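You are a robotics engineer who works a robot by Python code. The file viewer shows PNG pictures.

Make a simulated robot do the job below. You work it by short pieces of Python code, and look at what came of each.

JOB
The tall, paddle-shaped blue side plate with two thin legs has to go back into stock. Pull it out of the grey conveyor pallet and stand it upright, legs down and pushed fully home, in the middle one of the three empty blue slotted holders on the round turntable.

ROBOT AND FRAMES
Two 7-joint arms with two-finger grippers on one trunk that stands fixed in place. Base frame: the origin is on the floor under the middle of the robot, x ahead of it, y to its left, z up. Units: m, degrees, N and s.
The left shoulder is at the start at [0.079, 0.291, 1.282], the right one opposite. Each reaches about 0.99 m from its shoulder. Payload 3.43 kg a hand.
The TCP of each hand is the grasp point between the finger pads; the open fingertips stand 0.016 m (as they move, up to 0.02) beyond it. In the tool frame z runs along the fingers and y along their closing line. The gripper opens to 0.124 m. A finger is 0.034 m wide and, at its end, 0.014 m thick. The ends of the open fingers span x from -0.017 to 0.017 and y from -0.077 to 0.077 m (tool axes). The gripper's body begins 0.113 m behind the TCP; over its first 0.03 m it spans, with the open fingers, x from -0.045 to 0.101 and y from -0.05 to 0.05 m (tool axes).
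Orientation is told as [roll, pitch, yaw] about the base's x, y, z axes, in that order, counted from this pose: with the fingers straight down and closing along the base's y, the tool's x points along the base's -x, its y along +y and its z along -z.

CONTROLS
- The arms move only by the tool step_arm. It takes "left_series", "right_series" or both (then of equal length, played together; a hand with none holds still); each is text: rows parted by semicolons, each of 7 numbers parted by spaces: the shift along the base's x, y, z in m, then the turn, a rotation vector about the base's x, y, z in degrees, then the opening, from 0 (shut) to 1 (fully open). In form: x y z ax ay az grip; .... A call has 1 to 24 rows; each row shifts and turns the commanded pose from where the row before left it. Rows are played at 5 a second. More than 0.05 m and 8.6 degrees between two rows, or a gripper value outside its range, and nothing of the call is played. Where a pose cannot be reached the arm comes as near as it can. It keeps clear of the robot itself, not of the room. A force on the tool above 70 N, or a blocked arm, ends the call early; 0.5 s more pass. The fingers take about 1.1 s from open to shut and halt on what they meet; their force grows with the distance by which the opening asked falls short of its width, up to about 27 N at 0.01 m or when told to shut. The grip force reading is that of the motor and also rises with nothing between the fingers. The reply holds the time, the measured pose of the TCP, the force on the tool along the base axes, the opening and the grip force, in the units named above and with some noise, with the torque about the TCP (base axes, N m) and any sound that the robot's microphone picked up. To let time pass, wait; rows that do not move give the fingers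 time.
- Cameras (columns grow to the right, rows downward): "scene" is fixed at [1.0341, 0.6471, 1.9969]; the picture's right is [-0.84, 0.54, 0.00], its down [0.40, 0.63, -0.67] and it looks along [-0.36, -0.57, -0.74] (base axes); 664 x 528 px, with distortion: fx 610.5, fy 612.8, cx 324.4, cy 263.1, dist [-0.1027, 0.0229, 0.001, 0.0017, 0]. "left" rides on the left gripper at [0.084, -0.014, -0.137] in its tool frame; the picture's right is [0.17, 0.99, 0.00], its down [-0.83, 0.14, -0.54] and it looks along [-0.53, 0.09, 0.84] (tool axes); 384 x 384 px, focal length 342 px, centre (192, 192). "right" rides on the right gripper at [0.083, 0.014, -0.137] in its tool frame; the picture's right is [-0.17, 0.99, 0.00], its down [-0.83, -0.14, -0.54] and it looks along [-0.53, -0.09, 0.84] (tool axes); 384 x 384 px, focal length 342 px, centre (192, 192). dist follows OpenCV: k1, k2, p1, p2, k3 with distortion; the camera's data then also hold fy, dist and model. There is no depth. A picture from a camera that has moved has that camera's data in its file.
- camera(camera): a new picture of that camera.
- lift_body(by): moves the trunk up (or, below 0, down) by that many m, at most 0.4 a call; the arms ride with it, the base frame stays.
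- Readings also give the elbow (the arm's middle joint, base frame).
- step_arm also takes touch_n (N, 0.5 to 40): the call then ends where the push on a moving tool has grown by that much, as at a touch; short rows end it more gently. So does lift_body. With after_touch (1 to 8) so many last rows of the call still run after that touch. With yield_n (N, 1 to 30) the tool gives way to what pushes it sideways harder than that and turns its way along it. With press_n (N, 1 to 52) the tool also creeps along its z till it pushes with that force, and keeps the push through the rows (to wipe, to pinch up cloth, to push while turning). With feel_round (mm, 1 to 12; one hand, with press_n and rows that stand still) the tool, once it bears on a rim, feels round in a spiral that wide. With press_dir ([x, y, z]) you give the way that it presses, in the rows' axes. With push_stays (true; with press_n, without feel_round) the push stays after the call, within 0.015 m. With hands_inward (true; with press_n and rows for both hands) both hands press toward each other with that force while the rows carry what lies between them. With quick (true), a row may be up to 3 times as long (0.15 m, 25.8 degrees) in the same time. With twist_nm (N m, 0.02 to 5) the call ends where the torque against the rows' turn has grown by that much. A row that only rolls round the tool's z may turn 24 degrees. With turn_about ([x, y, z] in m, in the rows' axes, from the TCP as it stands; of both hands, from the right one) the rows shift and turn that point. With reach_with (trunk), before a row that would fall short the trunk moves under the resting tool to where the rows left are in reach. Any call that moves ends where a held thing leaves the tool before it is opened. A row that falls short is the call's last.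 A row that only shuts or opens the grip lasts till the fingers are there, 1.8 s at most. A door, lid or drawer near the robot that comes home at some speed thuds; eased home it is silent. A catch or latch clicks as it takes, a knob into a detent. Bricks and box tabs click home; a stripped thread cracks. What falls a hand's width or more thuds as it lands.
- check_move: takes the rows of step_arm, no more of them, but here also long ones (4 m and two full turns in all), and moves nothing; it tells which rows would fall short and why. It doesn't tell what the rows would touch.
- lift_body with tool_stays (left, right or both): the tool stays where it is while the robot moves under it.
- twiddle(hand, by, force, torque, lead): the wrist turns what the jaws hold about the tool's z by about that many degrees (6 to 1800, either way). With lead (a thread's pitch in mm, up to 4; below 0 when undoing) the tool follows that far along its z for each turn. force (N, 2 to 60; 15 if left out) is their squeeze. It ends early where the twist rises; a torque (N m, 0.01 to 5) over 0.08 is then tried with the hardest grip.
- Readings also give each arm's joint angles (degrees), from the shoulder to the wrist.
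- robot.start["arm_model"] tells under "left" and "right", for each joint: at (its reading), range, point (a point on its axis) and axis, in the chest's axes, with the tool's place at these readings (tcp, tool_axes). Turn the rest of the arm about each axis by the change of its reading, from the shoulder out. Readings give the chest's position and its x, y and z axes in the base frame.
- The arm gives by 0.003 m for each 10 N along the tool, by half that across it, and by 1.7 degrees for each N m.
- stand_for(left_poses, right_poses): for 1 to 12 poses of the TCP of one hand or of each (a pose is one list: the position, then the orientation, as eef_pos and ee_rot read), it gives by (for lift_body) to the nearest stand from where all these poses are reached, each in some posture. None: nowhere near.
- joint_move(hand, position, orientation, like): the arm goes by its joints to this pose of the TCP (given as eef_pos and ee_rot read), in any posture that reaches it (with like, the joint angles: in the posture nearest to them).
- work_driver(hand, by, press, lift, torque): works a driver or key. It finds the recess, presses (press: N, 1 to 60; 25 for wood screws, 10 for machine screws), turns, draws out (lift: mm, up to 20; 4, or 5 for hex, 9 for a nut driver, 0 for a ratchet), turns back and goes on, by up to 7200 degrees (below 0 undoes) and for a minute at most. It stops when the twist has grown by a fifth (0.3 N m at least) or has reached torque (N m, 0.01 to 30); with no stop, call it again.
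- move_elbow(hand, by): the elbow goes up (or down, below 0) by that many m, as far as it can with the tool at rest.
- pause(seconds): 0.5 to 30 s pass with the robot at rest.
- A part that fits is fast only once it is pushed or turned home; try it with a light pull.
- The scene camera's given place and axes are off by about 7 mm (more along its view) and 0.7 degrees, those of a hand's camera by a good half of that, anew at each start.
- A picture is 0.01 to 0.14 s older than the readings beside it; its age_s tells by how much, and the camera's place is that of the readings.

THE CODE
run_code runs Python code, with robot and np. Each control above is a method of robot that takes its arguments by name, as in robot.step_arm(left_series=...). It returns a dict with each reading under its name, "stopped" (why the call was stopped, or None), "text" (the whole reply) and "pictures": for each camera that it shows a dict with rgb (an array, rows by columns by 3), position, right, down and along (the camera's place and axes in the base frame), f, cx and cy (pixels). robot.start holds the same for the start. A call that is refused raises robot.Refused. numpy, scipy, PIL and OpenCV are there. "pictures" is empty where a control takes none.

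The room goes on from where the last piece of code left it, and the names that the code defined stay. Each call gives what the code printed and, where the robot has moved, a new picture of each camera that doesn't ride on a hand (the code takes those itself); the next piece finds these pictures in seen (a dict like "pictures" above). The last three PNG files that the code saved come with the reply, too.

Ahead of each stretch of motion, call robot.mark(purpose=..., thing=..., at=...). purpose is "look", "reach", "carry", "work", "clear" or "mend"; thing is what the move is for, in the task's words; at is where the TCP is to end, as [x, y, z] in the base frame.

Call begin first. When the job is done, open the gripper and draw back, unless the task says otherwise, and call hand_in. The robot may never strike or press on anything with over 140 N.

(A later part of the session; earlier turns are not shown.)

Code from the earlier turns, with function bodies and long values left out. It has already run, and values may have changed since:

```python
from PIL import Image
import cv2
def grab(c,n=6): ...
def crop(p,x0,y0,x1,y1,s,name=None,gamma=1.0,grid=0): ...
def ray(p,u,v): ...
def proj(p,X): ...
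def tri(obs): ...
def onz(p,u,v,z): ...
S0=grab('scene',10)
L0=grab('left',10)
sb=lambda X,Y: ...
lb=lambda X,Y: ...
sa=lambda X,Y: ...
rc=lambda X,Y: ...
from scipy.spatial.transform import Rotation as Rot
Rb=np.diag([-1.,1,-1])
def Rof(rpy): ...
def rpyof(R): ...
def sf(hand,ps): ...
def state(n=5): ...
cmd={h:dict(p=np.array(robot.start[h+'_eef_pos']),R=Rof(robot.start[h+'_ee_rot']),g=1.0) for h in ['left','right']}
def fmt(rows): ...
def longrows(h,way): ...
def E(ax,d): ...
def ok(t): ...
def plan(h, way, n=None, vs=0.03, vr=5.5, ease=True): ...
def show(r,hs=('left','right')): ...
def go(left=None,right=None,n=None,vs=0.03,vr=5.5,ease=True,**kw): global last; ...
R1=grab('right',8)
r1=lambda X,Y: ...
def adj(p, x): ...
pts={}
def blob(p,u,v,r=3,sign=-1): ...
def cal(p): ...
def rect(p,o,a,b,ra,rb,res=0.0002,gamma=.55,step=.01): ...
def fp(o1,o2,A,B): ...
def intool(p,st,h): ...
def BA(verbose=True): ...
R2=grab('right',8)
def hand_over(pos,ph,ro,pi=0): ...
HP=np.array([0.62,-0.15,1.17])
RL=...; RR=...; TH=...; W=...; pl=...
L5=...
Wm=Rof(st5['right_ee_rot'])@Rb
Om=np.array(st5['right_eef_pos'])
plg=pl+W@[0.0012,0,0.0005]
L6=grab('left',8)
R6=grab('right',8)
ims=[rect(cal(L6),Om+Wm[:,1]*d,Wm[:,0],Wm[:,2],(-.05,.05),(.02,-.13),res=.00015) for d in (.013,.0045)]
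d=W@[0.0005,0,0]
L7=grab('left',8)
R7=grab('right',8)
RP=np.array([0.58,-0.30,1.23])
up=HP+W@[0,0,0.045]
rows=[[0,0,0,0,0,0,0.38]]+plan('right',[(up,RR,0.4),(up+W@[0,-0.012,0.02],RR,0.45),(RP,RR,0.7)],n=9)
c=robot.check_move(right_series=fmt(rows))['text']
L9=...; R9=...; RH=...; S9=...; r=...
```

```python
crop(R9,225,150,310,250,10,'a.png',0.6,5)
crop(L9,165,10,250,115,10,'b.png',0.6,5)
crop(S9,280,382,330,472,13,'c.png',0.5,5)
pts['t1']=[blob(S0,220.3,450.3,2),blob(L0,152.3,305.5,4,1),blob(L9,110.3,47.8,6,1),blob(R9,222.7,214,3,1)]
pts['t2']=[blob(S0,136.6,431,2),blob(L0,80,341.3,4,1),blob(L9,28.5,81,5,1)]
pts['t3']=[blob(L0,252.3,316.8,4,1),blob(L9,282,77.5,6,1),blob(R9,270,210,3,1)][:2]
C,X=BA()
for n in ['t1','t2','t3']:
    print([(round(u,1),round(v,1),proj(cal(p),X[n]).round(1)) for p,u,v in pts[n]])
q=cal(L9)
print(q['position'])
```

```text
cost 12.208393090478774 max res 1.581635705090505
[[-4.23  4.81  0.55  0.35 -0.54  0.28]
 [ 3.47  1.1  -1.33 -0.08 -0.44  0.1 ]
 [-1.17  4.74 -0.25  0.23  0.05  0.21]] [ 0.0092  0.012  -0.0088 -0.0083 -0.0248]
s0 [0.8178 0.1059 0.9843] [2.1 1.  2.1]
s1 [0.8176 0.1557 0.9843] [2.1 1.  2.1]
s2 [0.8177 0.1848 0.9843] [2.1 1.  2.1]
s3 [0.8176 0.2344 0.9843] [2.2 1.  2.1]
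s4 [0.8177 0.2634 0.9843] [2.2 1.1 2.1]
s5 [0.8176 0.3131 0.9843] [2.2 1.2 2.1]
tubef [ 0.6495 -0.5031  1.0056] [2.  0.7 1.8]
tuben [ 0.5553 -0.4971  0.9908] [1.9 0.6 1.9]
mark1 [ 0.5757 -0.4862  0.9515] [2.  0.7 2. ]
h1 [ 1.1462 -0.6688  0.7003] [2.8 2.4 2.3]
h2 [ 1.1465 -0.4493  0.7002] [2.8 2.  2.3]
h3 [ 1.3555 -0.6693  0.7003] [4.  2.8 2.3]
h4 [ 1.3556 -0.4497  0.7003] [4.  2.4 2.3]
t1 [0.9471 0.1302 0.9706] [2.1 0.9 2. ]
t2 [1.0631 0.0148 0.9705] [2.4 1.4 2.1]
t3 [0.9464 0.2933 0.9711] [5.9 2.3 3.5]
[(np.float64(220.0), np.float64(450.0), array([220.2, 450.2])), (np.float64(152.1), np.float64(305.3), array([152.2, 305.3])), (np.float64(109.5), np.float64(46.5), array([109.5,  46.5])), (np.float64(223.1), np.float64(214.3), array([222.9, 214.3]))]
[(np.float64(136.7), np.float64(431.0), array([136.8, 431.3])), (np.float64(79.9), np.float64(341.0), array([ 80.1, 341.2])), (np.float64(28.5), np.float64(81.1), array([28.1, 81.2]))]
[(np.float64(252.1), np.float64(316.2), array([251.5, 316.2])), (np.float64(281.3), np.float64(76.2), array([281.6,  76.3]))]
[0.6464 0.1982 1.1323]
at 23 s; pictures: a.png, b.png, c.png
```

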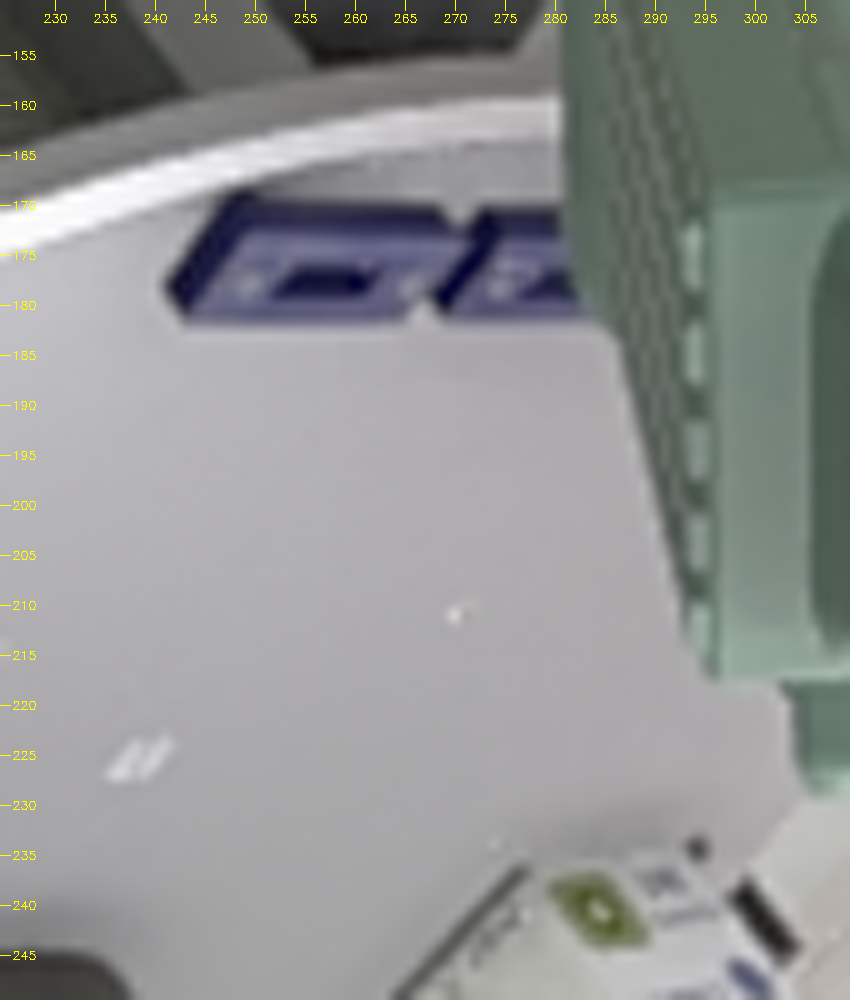

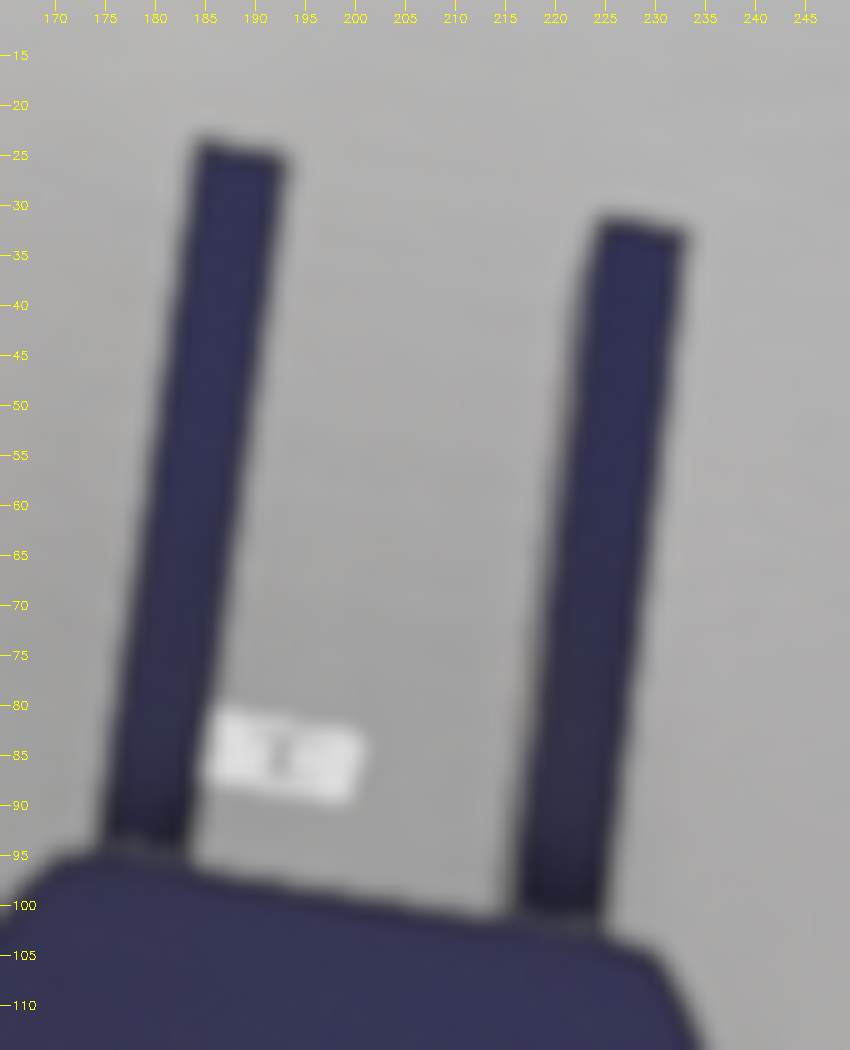

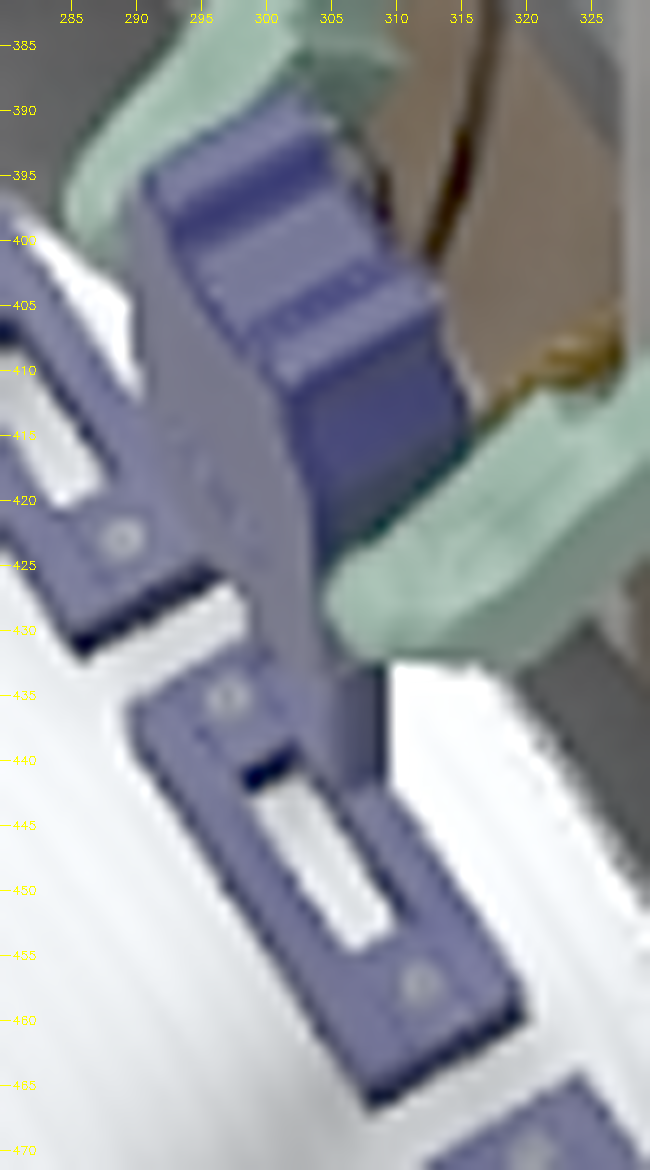

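```python
cL,cS=cal(L9),cal(S9)
lc=lambda X,Y:(165+X/10-.5,10+Y/10-.5); sc=lambda X,Y:(280+X/13-.5,382+Y/13-.5)
print('tip',tri([(cL,*lc(690,228)),(cS,*sc(388,783))]))
print('ear+',tri([(cL,218.7,261.5),(cS,*sc(440,295))]))
print('ear-',tri([(cL,141.5,253),(cS,*sc(295,88))]))
print('shoulder+',tri([(cL,234.5,232.3),(cS,*sc(468,405))]))
for c in [(195,135),(290,152),(598,212),(690,228)]:
    o,d=ray(cL,*lc(*c));print([ (o+d*(x-o[0])/d[0]).round(4) for x in (.808,.811)])
Image.fromarray(np.hstack([rect(cal(p),[0,0,X['s2'][2]],[1,0,0],[0,1,0],(.795,.84),(.255,.165),res=.0001) for p in (S0,L0,R9)])).save('a.png')
Image.fromarray(np.hstack([rect(cL,[x,0,0],[0,1,0],[0,0,1],(.17,.25),(1.16,1.01),res=.00015) for x in (.801,.809)])).save('b.png')
```

```text
tip (array([0.8145, 0.2233, 1.0217]), [0.0005, 0.0005])
ear+ (array([0.8038, 0.2265, 1.1422]), [0.001, 0.001])
ear- (array([0.804 , 0.1918, 1.1425]), [0.0002, 0.0002])
shoulder+ (array([0.8048, 0.2331, 1.1277]), [0.0002, 0.0002])
[array([0.808 , 0.1962, 1.026 ]), array([0.811 , 0.1962, 1.0241])]
[array([0.808 , 0.2011, 1.026 ]), array([0.811 , 0.2011, 1.0241])]
[array([0.808 , 0.2171, 1.0263]), array([0.811 , 0.2175, 1.0243])]
[array([0.808 , 0.2219, 1.0262]), array([0.811 , 0.2224, 1.0243])]
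at 23 s; pictures: a.png, b.png
```

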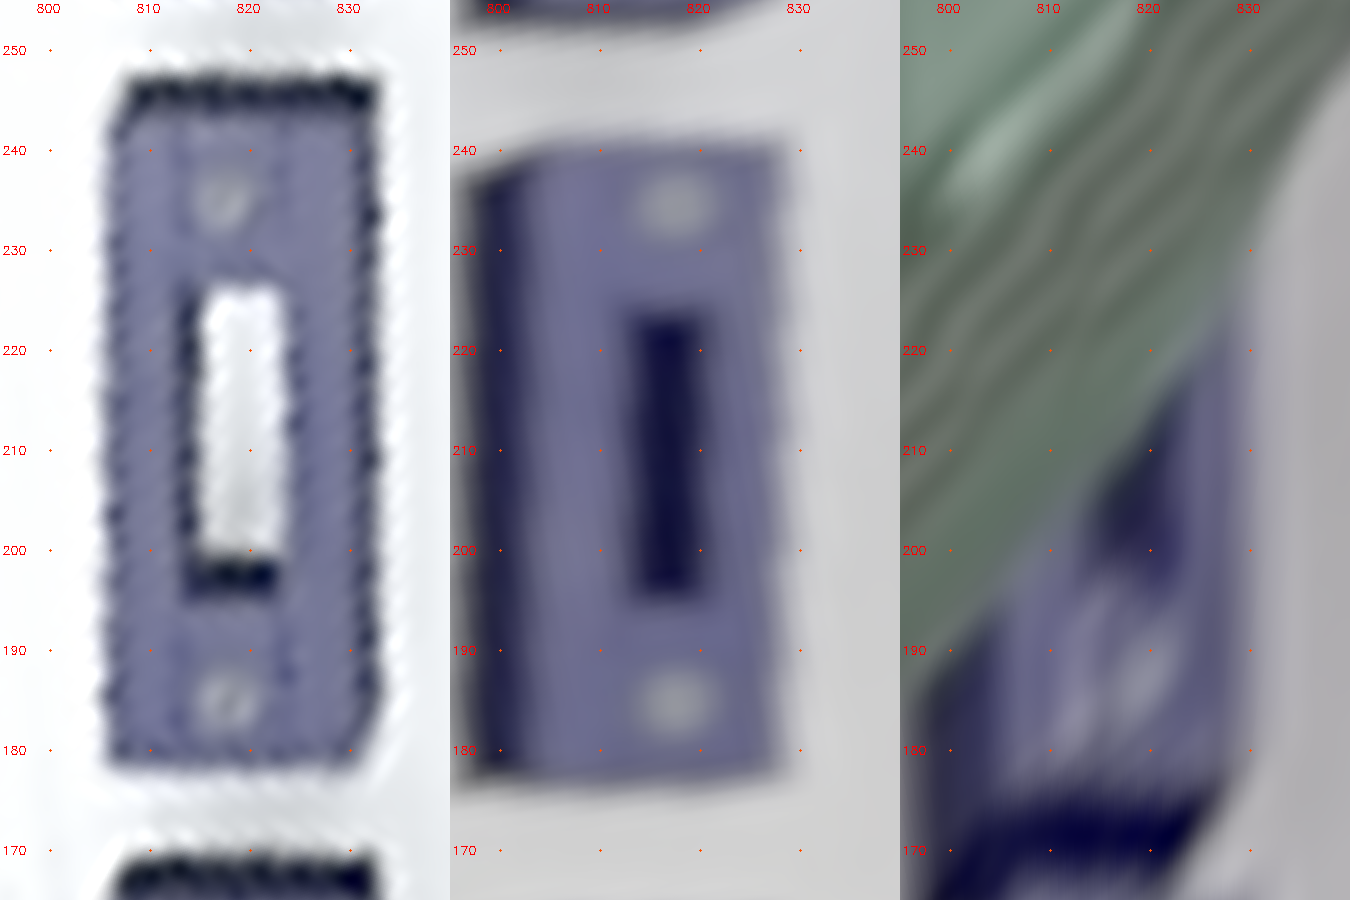

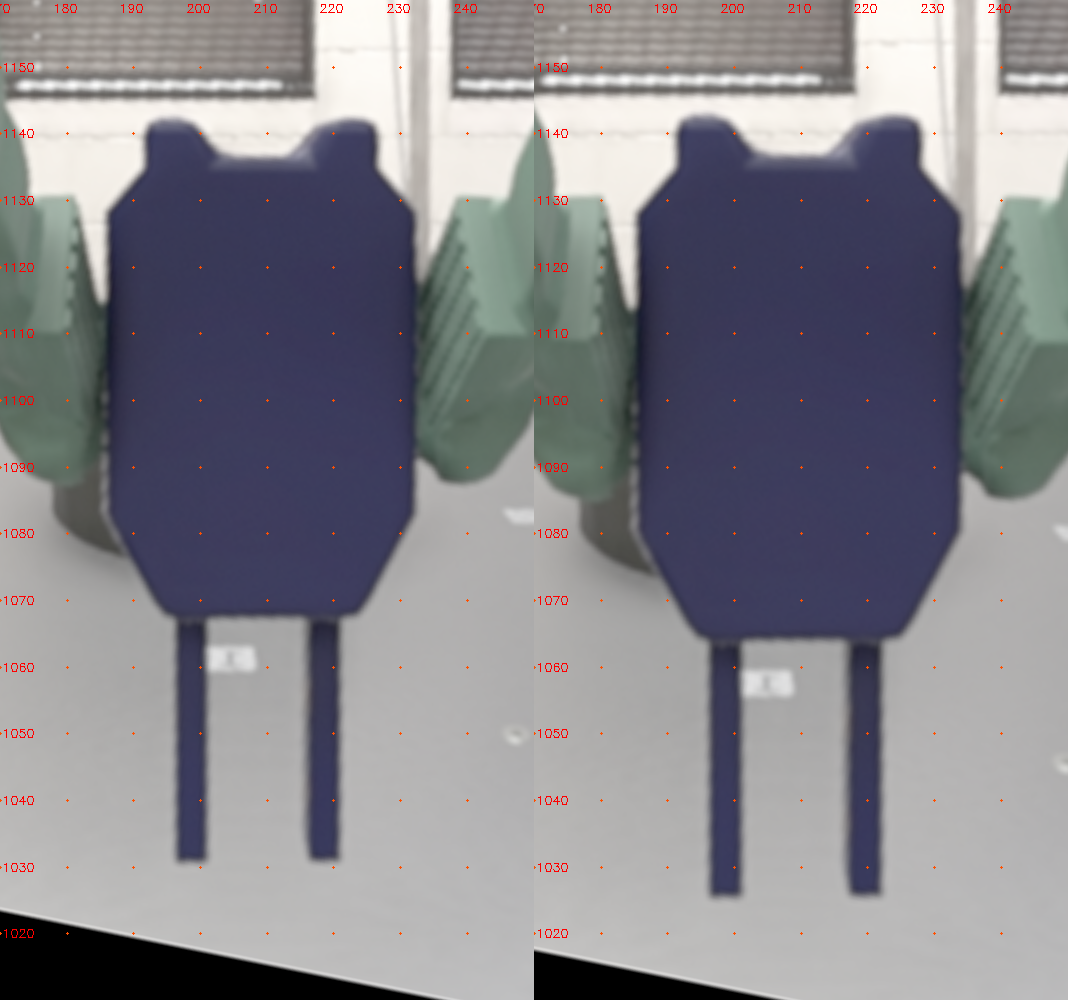

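```python
r=go(left=[([0.805,0.2102,1.074],RH,0)],n=5,touch_n=4)
L10=grab('left',10);L10['id']=1;S10=grab('scene',10);S10['id']=0;R10=grab('right',8);R10['id']=2;st10=r
crop(L10,130,0,290,110,8,'a.png',0.55,10)
crop(S10,280,392,330,472,13,'c.png',0.5,5)
cL=cal(L10);print(cL['position'])
Image.fromarray(np.hstack([rect(cL,[0,0,z],[1,0,0],[0,1,0],(.795,.84),(.255,.165),res=.0001) for z in (.981,.984)])).save('b.png')
for c in [(195,135),(690,228)]:
    o,d=ray(cL,*lc(*c));print([ (o+d*(x-o[0])/d[0]).round(4) for x in (.8135,)])
```

```text
t 24.8 stopped None
left pos [0.8042, 0.2104, 1.0752] rot [-0.4, -50.0, 0.1] F [-0.8, 0.4, 0.0] T [-0.01, 0.01, 0.02] gap 0.0502 gf 26.8 q [133.1, 28.6, -110.7, 91.7, -51.1, -31.6, 147.7]
right pos [0.5813, -0.3, 1.2279] rot [23.9, -22.9, 28.4] F [-0.3, -0.3, -0.5] T [0.0, 0.01, -0.03] gap 0.0862 gf 0.0 q [-9.7, 129.0, 50.4, 99.0, -53.4, 46.3, 116.9]
["left joints allow a turn about the tool's z of: [340.0, -240.0]", 'trunk travel left (down, up): [-0.438, 0.153]', 'chest position: [0.0612, -0.0009, 1.2929]']
[0.6467 0.1998 1.0991]
[array([0.8135, 0.1979, 0.9894])]
[array([0.8135, 0.2245, 0.9895])]
at 25 s; pictures: scene, a.png, c.png, b.png
```

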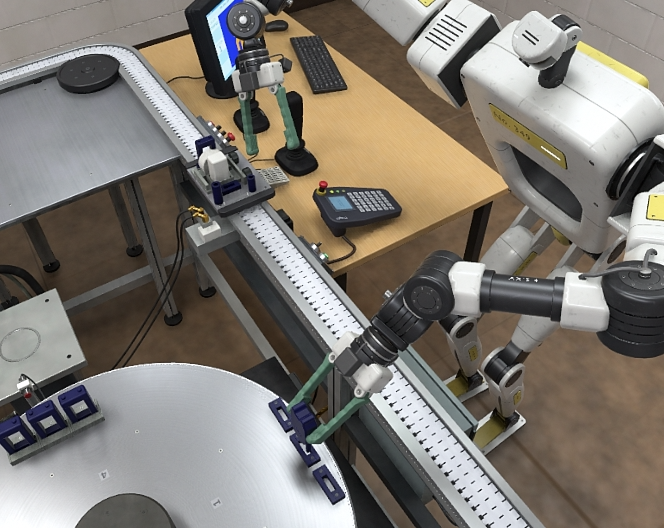

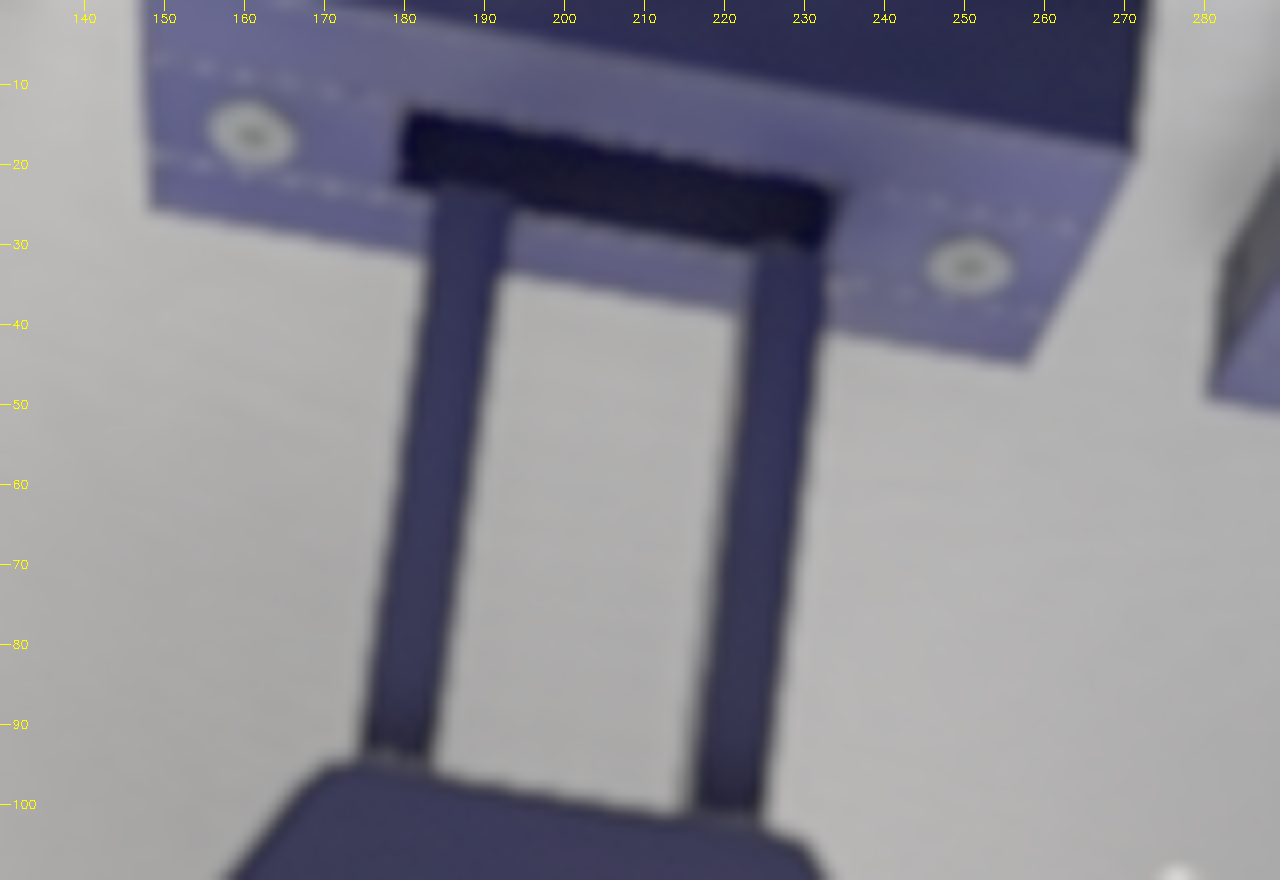

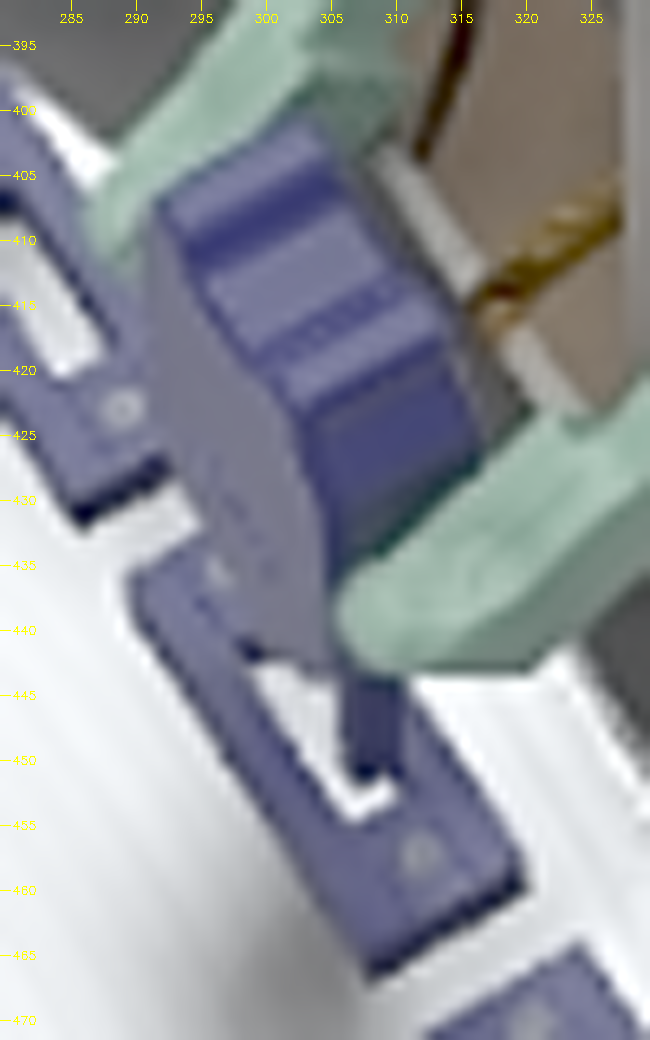

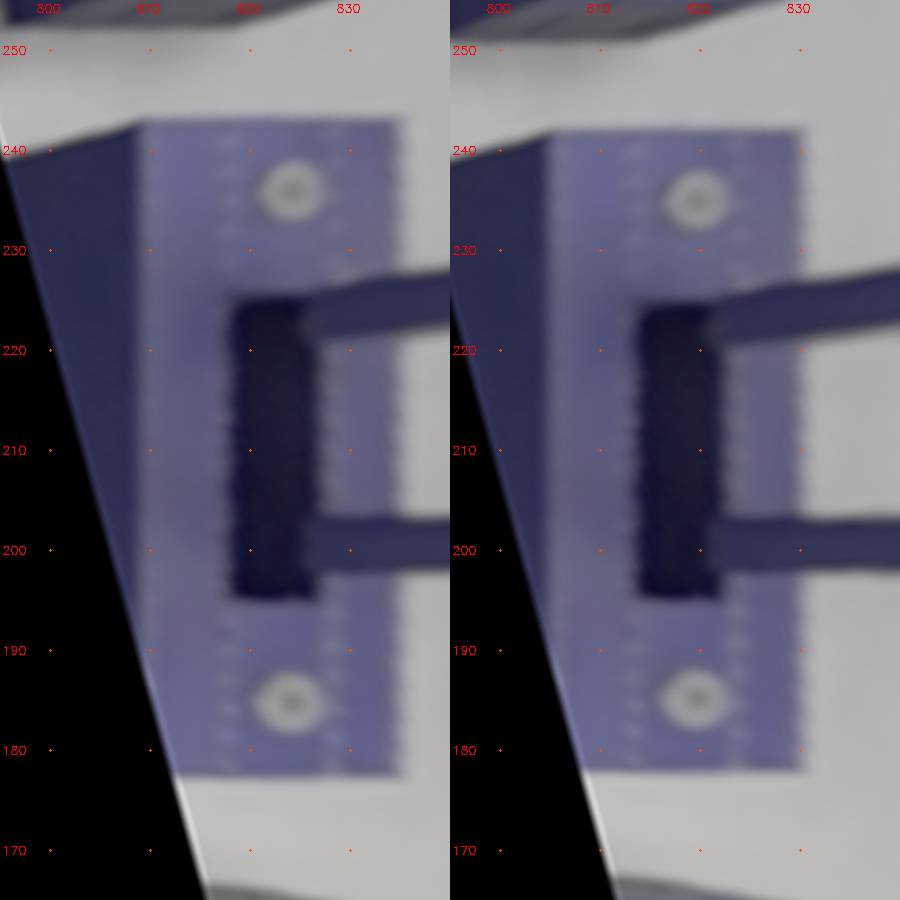

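```python
cS=cal(S10)
im=crop(S10,294,434,318,462,36,None,0.55,5)
im0=crop(S0,294,434,318,462,36,None,0.55,5)
def draw(im,p,P,o,s,col,closed=True):
    uv=(proj(p,np.array(P))-o+.5)*s
    cv2.polylines(im,[uv.round().astype(np.int32)],closed,col,1)
slot=[[.8133,.195,.984],[.8227,.195,.984],[.8227,.2252,.984],[.8133,.2252,.984]]
for i in (im,im0): draw(i,cS,slot,(294,434),36,(255,0,0))
x0,x1=.8141,.8218
draw(im,cS,[[x0,.2245,1.02],[x0,.2245,.989],[x1,.2245,.989],[x1,.2245,1.02],[x1,.2195,1.02],[x1,.2195,.989],[x1,.2245,.989]],(294,434),36,(0,255,0),False)
Image.fromarray(np.hstack([im,im0])).save('a.png')
```

```text
at 25 s; pictures: a.png
```

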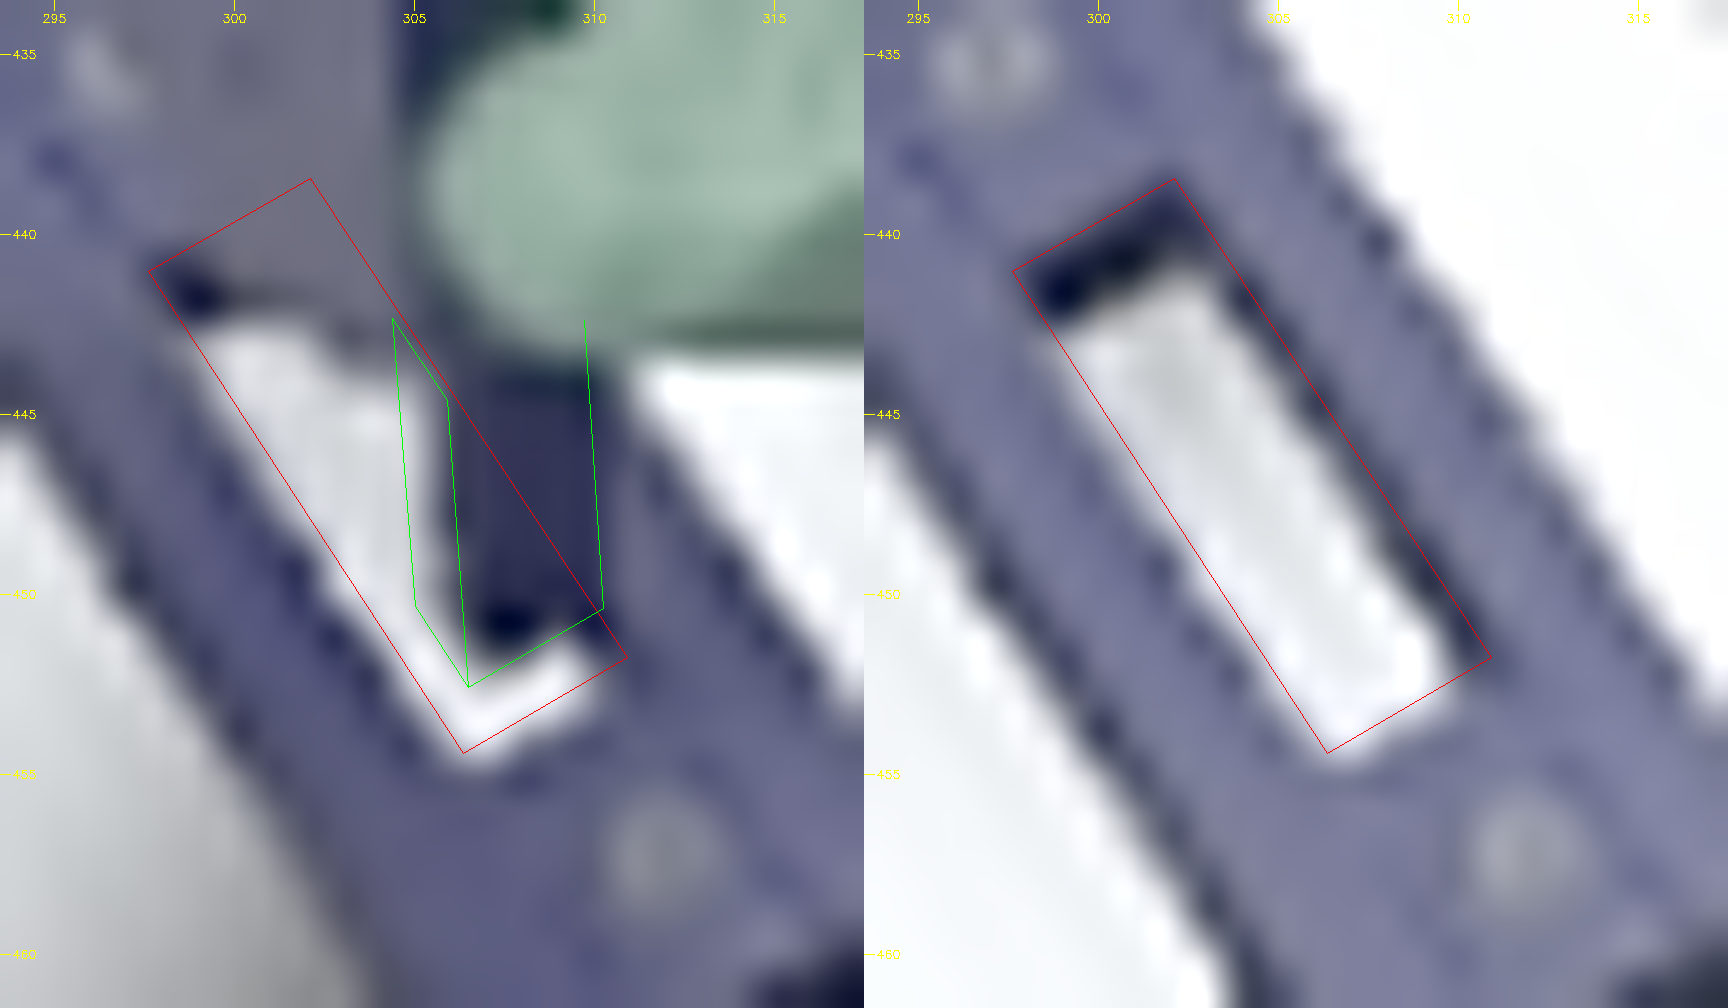

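```python
robot.mark(purpose='carry',thing='blue side plate',at=[0.8054,0.2092,1.056])
r=go(left=[([0.8054,0.2092,1.072],RH,0),([0.8054,0.2092,1.052],RH,0)],n=10,ease=False,touch_n=6)
L11=grab('left',10);L11['id']=1;S11=grab('scene',10);S11['id']=0;st11=r
crop(L11,130,0,290,110,8,'a.png',0.55,10)
crop(S11,280,392,330,472,13,'c.png',0.5,5)
crop(L11,0,0,384,384,3,'b.png',0.65,20)
```

```text
t 27.5 stopped stopped in row 10 (left hand): the force on the tool changed by as much as was asked; the commanded pose now lies on the row's line, as far along as the tool got
left pos [0.8041, 0.2091, 1.0578] rot [-0.2, -50.2, 0.0] F [-0.2, 0.5, 1.6] T [0.04, -0.04, 0.0] gap 0.0502 gf 26.8 q [132.1, 28.1, -112.1, 91.5, -49.2, -32.6, 147.7]
right pos [0.5809, -0.3001, 1.228] rot [23.9, -22.9, 28.4] F [0.5, 0.0, 0.0] T [-0.01, -0.02, 0.02] gap 0.0862 gf 0.2 q [-9.6, 129.0, 50.4, 99.0, -53.5, 46.3, 116.9]
["left joints allow a turn about the tool's z of: [340.0, -240.0]", 'trunk travel left (down, up): [-0.438, 0.153]', 'chest position: [0.0609, -0.0009, 1.2923]', "stopped in row 10 (left hand): the force on the tool changed by as much as was asked; the commanded pose now lies on the row's line, as far along as the tool got"]
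at 28 s; pictures: scene, a.png, c.png, b.png
```

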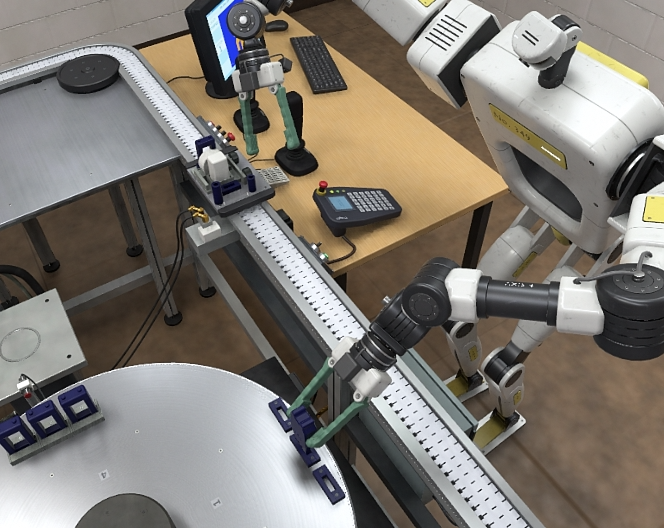

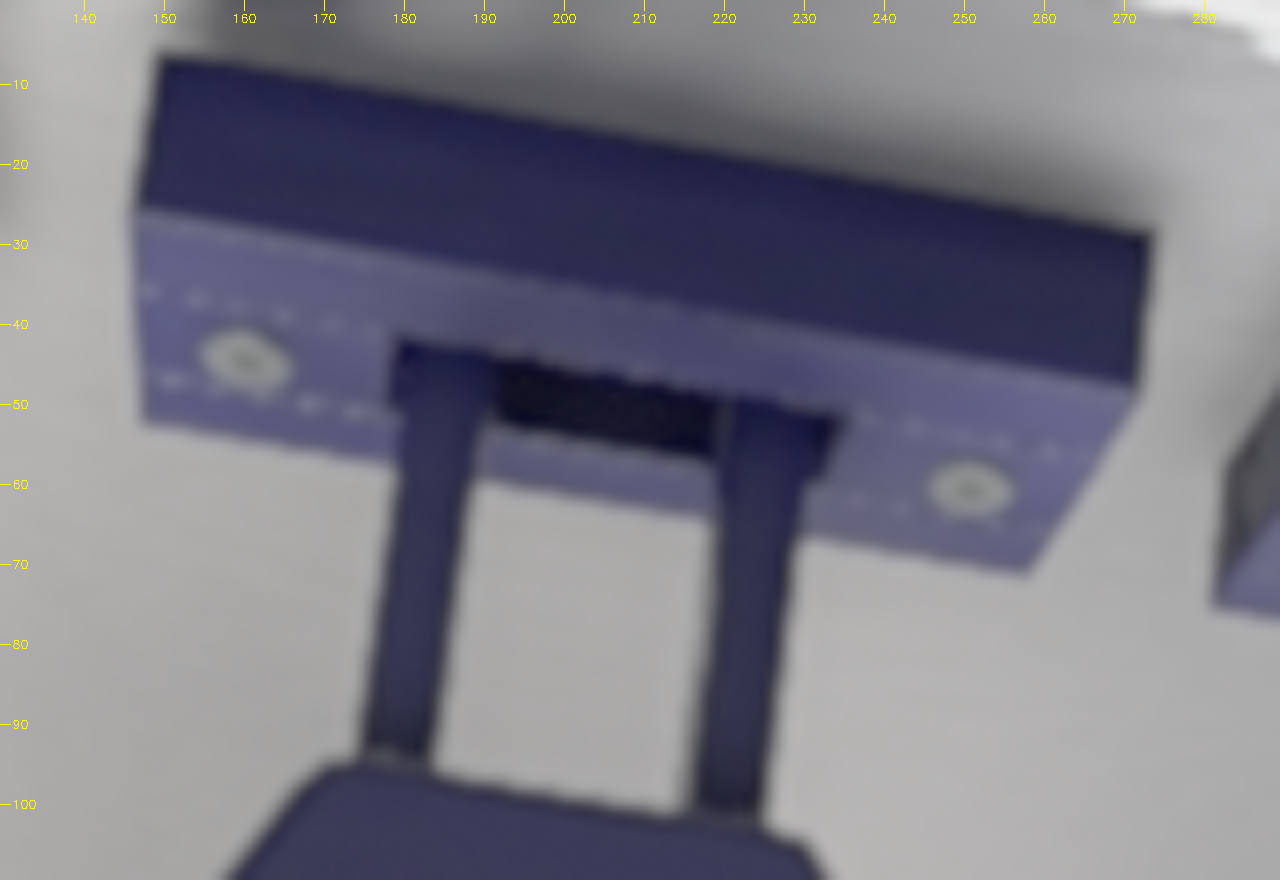

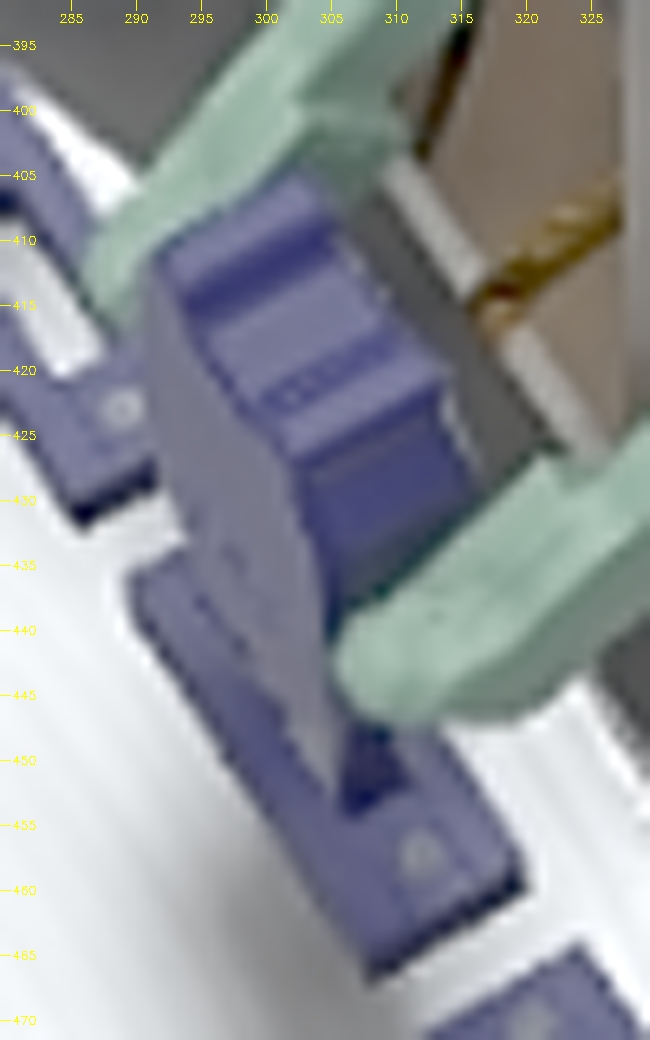

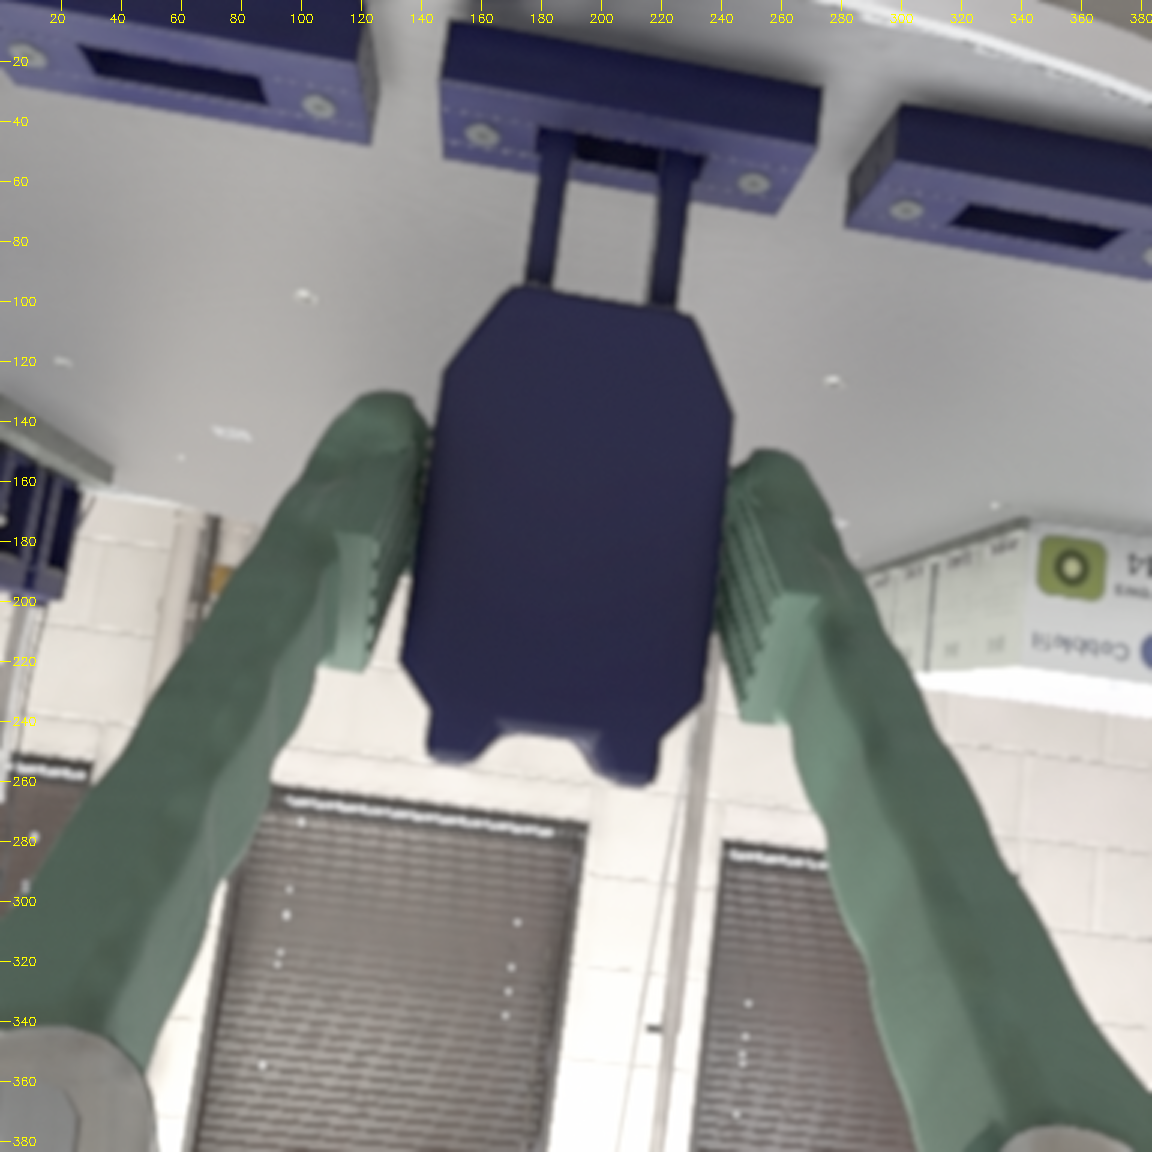

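```python
def depth(L):
    c=cal(L)
    sA=blob(L,160,44.5,7,1);sB=blob(L,250.5,60.5,7,1)
    print('screws px',np.round(sA[1:],2),np.round(sB[1:],2))
cL=cal(L11);la=lambda X,Y:(130+X/8-.5,Y/8-.5)
def onx(p,u,v,x):
    o,d=ray(p,u,v);return o+d*(x-o[0])/d[0]
t1=onz(cL,*la(136,210),.984);t2=onz(cL,*la(1138,387),.984);s1=onz(cL,*la(396,338),.984)
print('top front',t1,t2,'slot front',s1,'bottom',onx(cL,*la(160,52),t1[0]),onx(cL,*la(1156,230),t2[0]),'tips',onx(cL,*lc(195,135),s1[0]+.0008),onx(cL,*lc(690,228),s1[0]+.0008))
depth(L11)
robot.mark(purpose='work',thing='blue side plate',at=[0.8045,0.2092,1.057])
r=robot.step_arm(left_series=fmt([[0,0,0,0,0,0,0]]*5),press_n=18,press_dir=[0,0,-1]);show(r,['left'])
L12=grab('left',10);L12['id']=1;st12=r
depth(L12)
crop(L12,130,0,290,110,8,'a.png',0.55,10)
```

```text
top front [0.8025 0.1778 0.984 ] [0.8022 0.2403 0.984 ] slot front [0.8114 0.1942 0.984 ] bottom [0.8025 0.1777 0.9736] [0.8022 0.2404 0.9734] tips [0.8122 0.1954 0.9728] [0.8122 0.2217 0.973 ]
screws px [159.85  44.82] [250.97  60.8 ]
t 28.7 stopped None
left pos [0.8039, 0.2089, 1.0576] rot [-0.2, -50.7, 0.2] F [-1.4, 2.6, 18.5] T [0.15, 0.03, 0.02] gap 0.0502 gf 26.8 q [131.6, 28.1, -111.9, 91.4, -48.8, -33.3, 147.3]
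["left joints allow a turn about the tool's z of: [340.0, -230.0]", 'trunk travel left (down, up): [-0.438, 0.153]', 'chest position: [0.0597, -0.0006, 1.291]']
screws px [159.9   44.83] [251.35  60.7 ]
at 29 s; pictures: scene, a.png
```

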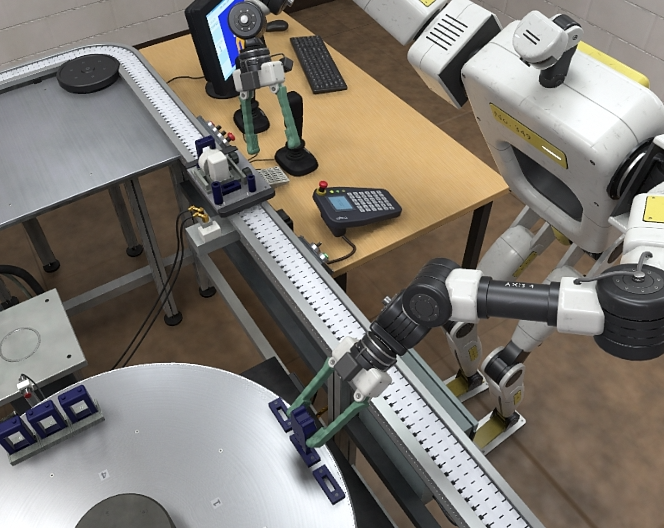

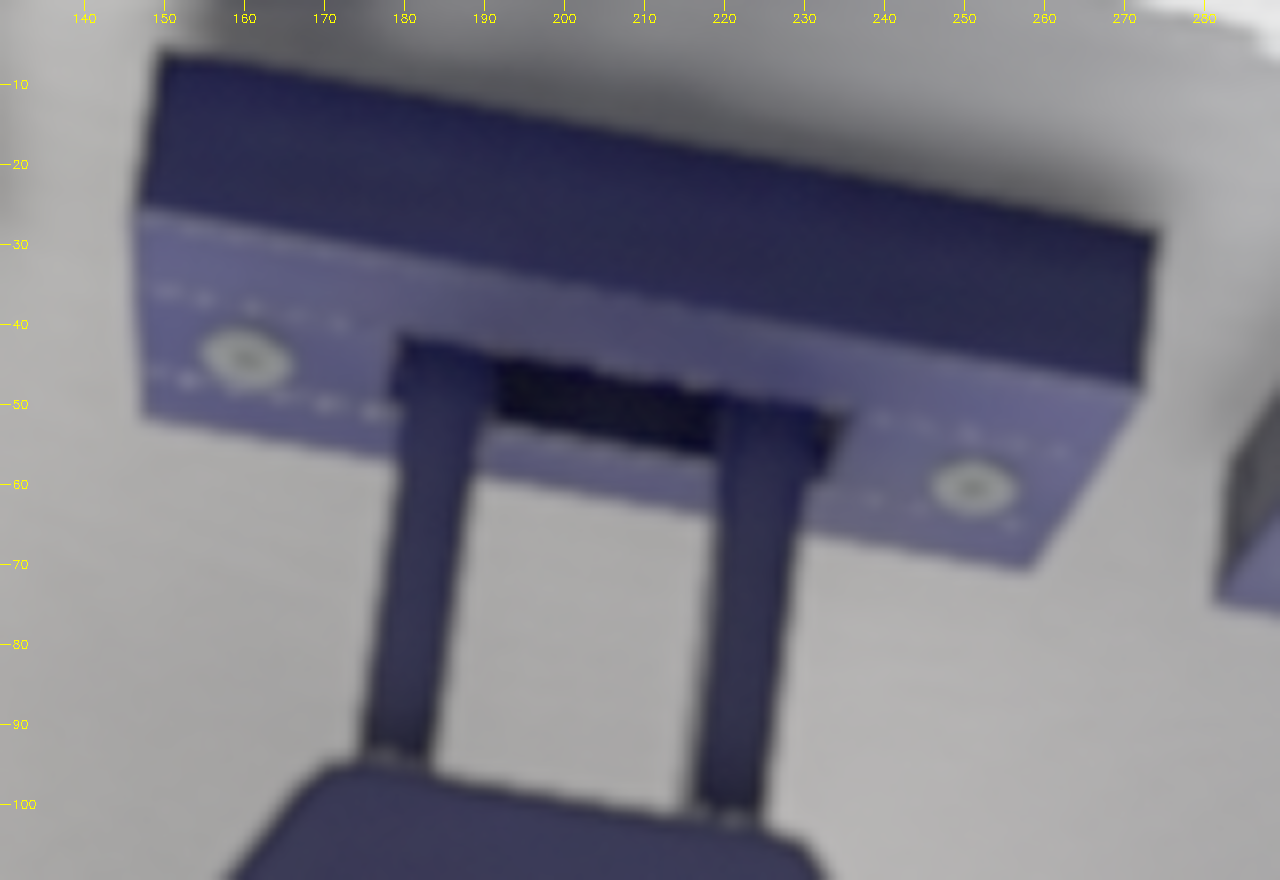

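```python
r=robot.pause(seconds=0.5);show(r,['left'])
```

```text
t 29.2 stopped None
left pos [0.804, 0.2089, 1.0576] rot [-0.2, -50.7, 0.2] F [-2.0, 2.0, 18.5] T [0.15, 0.01, 0.03] gap 0.0502 gf 26.8 q [131.6, 28.1, -111.9, 91.4, -48.8, -33.3, 147.3]
['trunk travel left (down, up): [-0.438, 0.153]', 'chest position: [0.0598, -0.0006, 1.2909]']
at 29 s; pictures: scene
```

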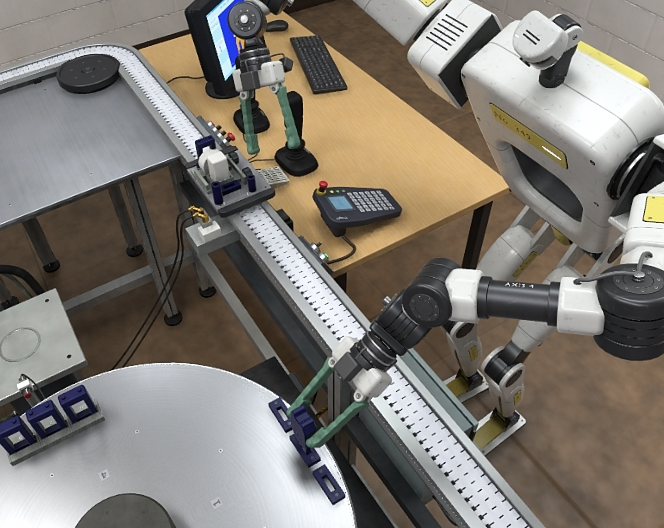

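```python
robot.mark(purpose='clear',thing='blue side plate',at=[0.72,0.209,1.15])
r=robot.step_arm(left_series=fmt([[0,0,.0016,0,0,0,0]]*2+[[0,0,0,0,0,0,0]]*2));show(r,['left'])
L13=grab('left',6);L13['id']=1;depth(L13)
```

```text
t 30.1 stopped None
left pos [0.8043, 0.209, 1.0576] rot [-0.3, -50.7, 0.2] F [0.2, 0.3, 12.3] T [0.05, -0.12, 0.0] gap 0.0502 gf 26.6 q [131.5, 28.3, -111.6, 91.5, -48.9, -33.4, 147.2]
["left joints allow a turn about the tool's z of: [340.0, -230.0]", 'trunk travel left (down, up): [-0.438, 0.153]', 'chest position: [0.0607, -0.0002, 1.2907]']
screws px [160.36  44.48] [251.56  60.43]
at 30 s; pictures: scene
```

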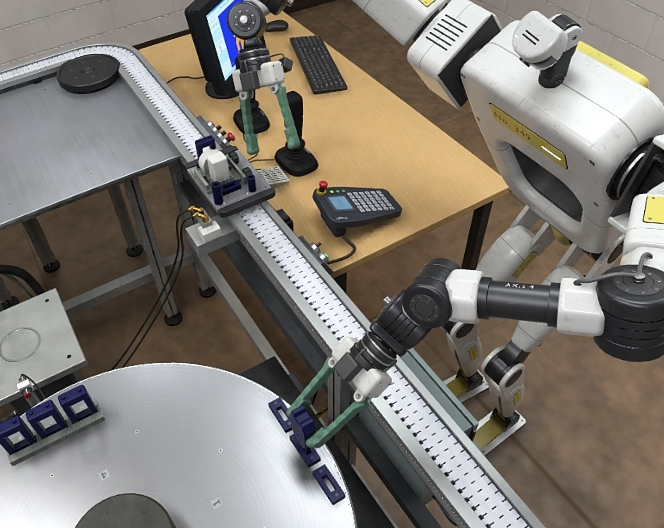

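```python
r=robot.step_arm(left_series=fmt([[0,0,.0022,0,0,0,0]]*2));show(r,['left'])
if r['left_eef_pos'][2]<1.0588 and r['left_ft_force'][2]<7:
    r=robot.step_arm(left_series=fmt([[0,0,0,0,0,0,g] for g in (.38,.43,.5,.6,.68)]));show(r,['left'])
    cmd['left'].update(p=np.array(r['left_eef_pos']),R=RH,g=.68)
L14=grab('left',8);L14['id']=1;S14=grab('scene',8);S14['id']=0
crop(L14,0,0,384,384,3,'b.png',0.65,20)
crop(S14,280,392,330,472,13,'c.png',0.5,5)
```

```text
t 30.8 stopped None
left pos [0.8048, 0.208, 1.0577] rot [-0.3, -50.3, 0.1] F [-0.1, 0.5, 5.0] T [0.04, -0.03, -0.01] gap 0.0502 gf 27.0 q [131.6, 28.3, -111.4, 91.4, -49.3, -33.0, 147.2]
["left joints allow a turn about the tool's z of: [340.0, -230.0]", 'trunk travel left (down, up): [-0.438, 0.153]', 'chest position: [0.0615, -0.0, 1.2905]']
t 32.7 stopped None
left pos [0.8046, 0.208, 1.0573] rot [-0.3, -50.3, 0.1] F [0.1, 0.3, 0.9] T [-0.04, -0.02, -0.01] gap 0.0851 gf 0.0 q [131.5, 28.4, -111.3, 91.4, -49.4, -33.0, 147.1]
["left joints allow a turn about the tool's z of: [340.0, -240.0]", 'trunk travel left (down, up): [-0.438, 0.153]', 'chest position: [0.0619, 0.0001, 1.2906]']
at 33 s; pictures: scene, b.png, c.png
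```

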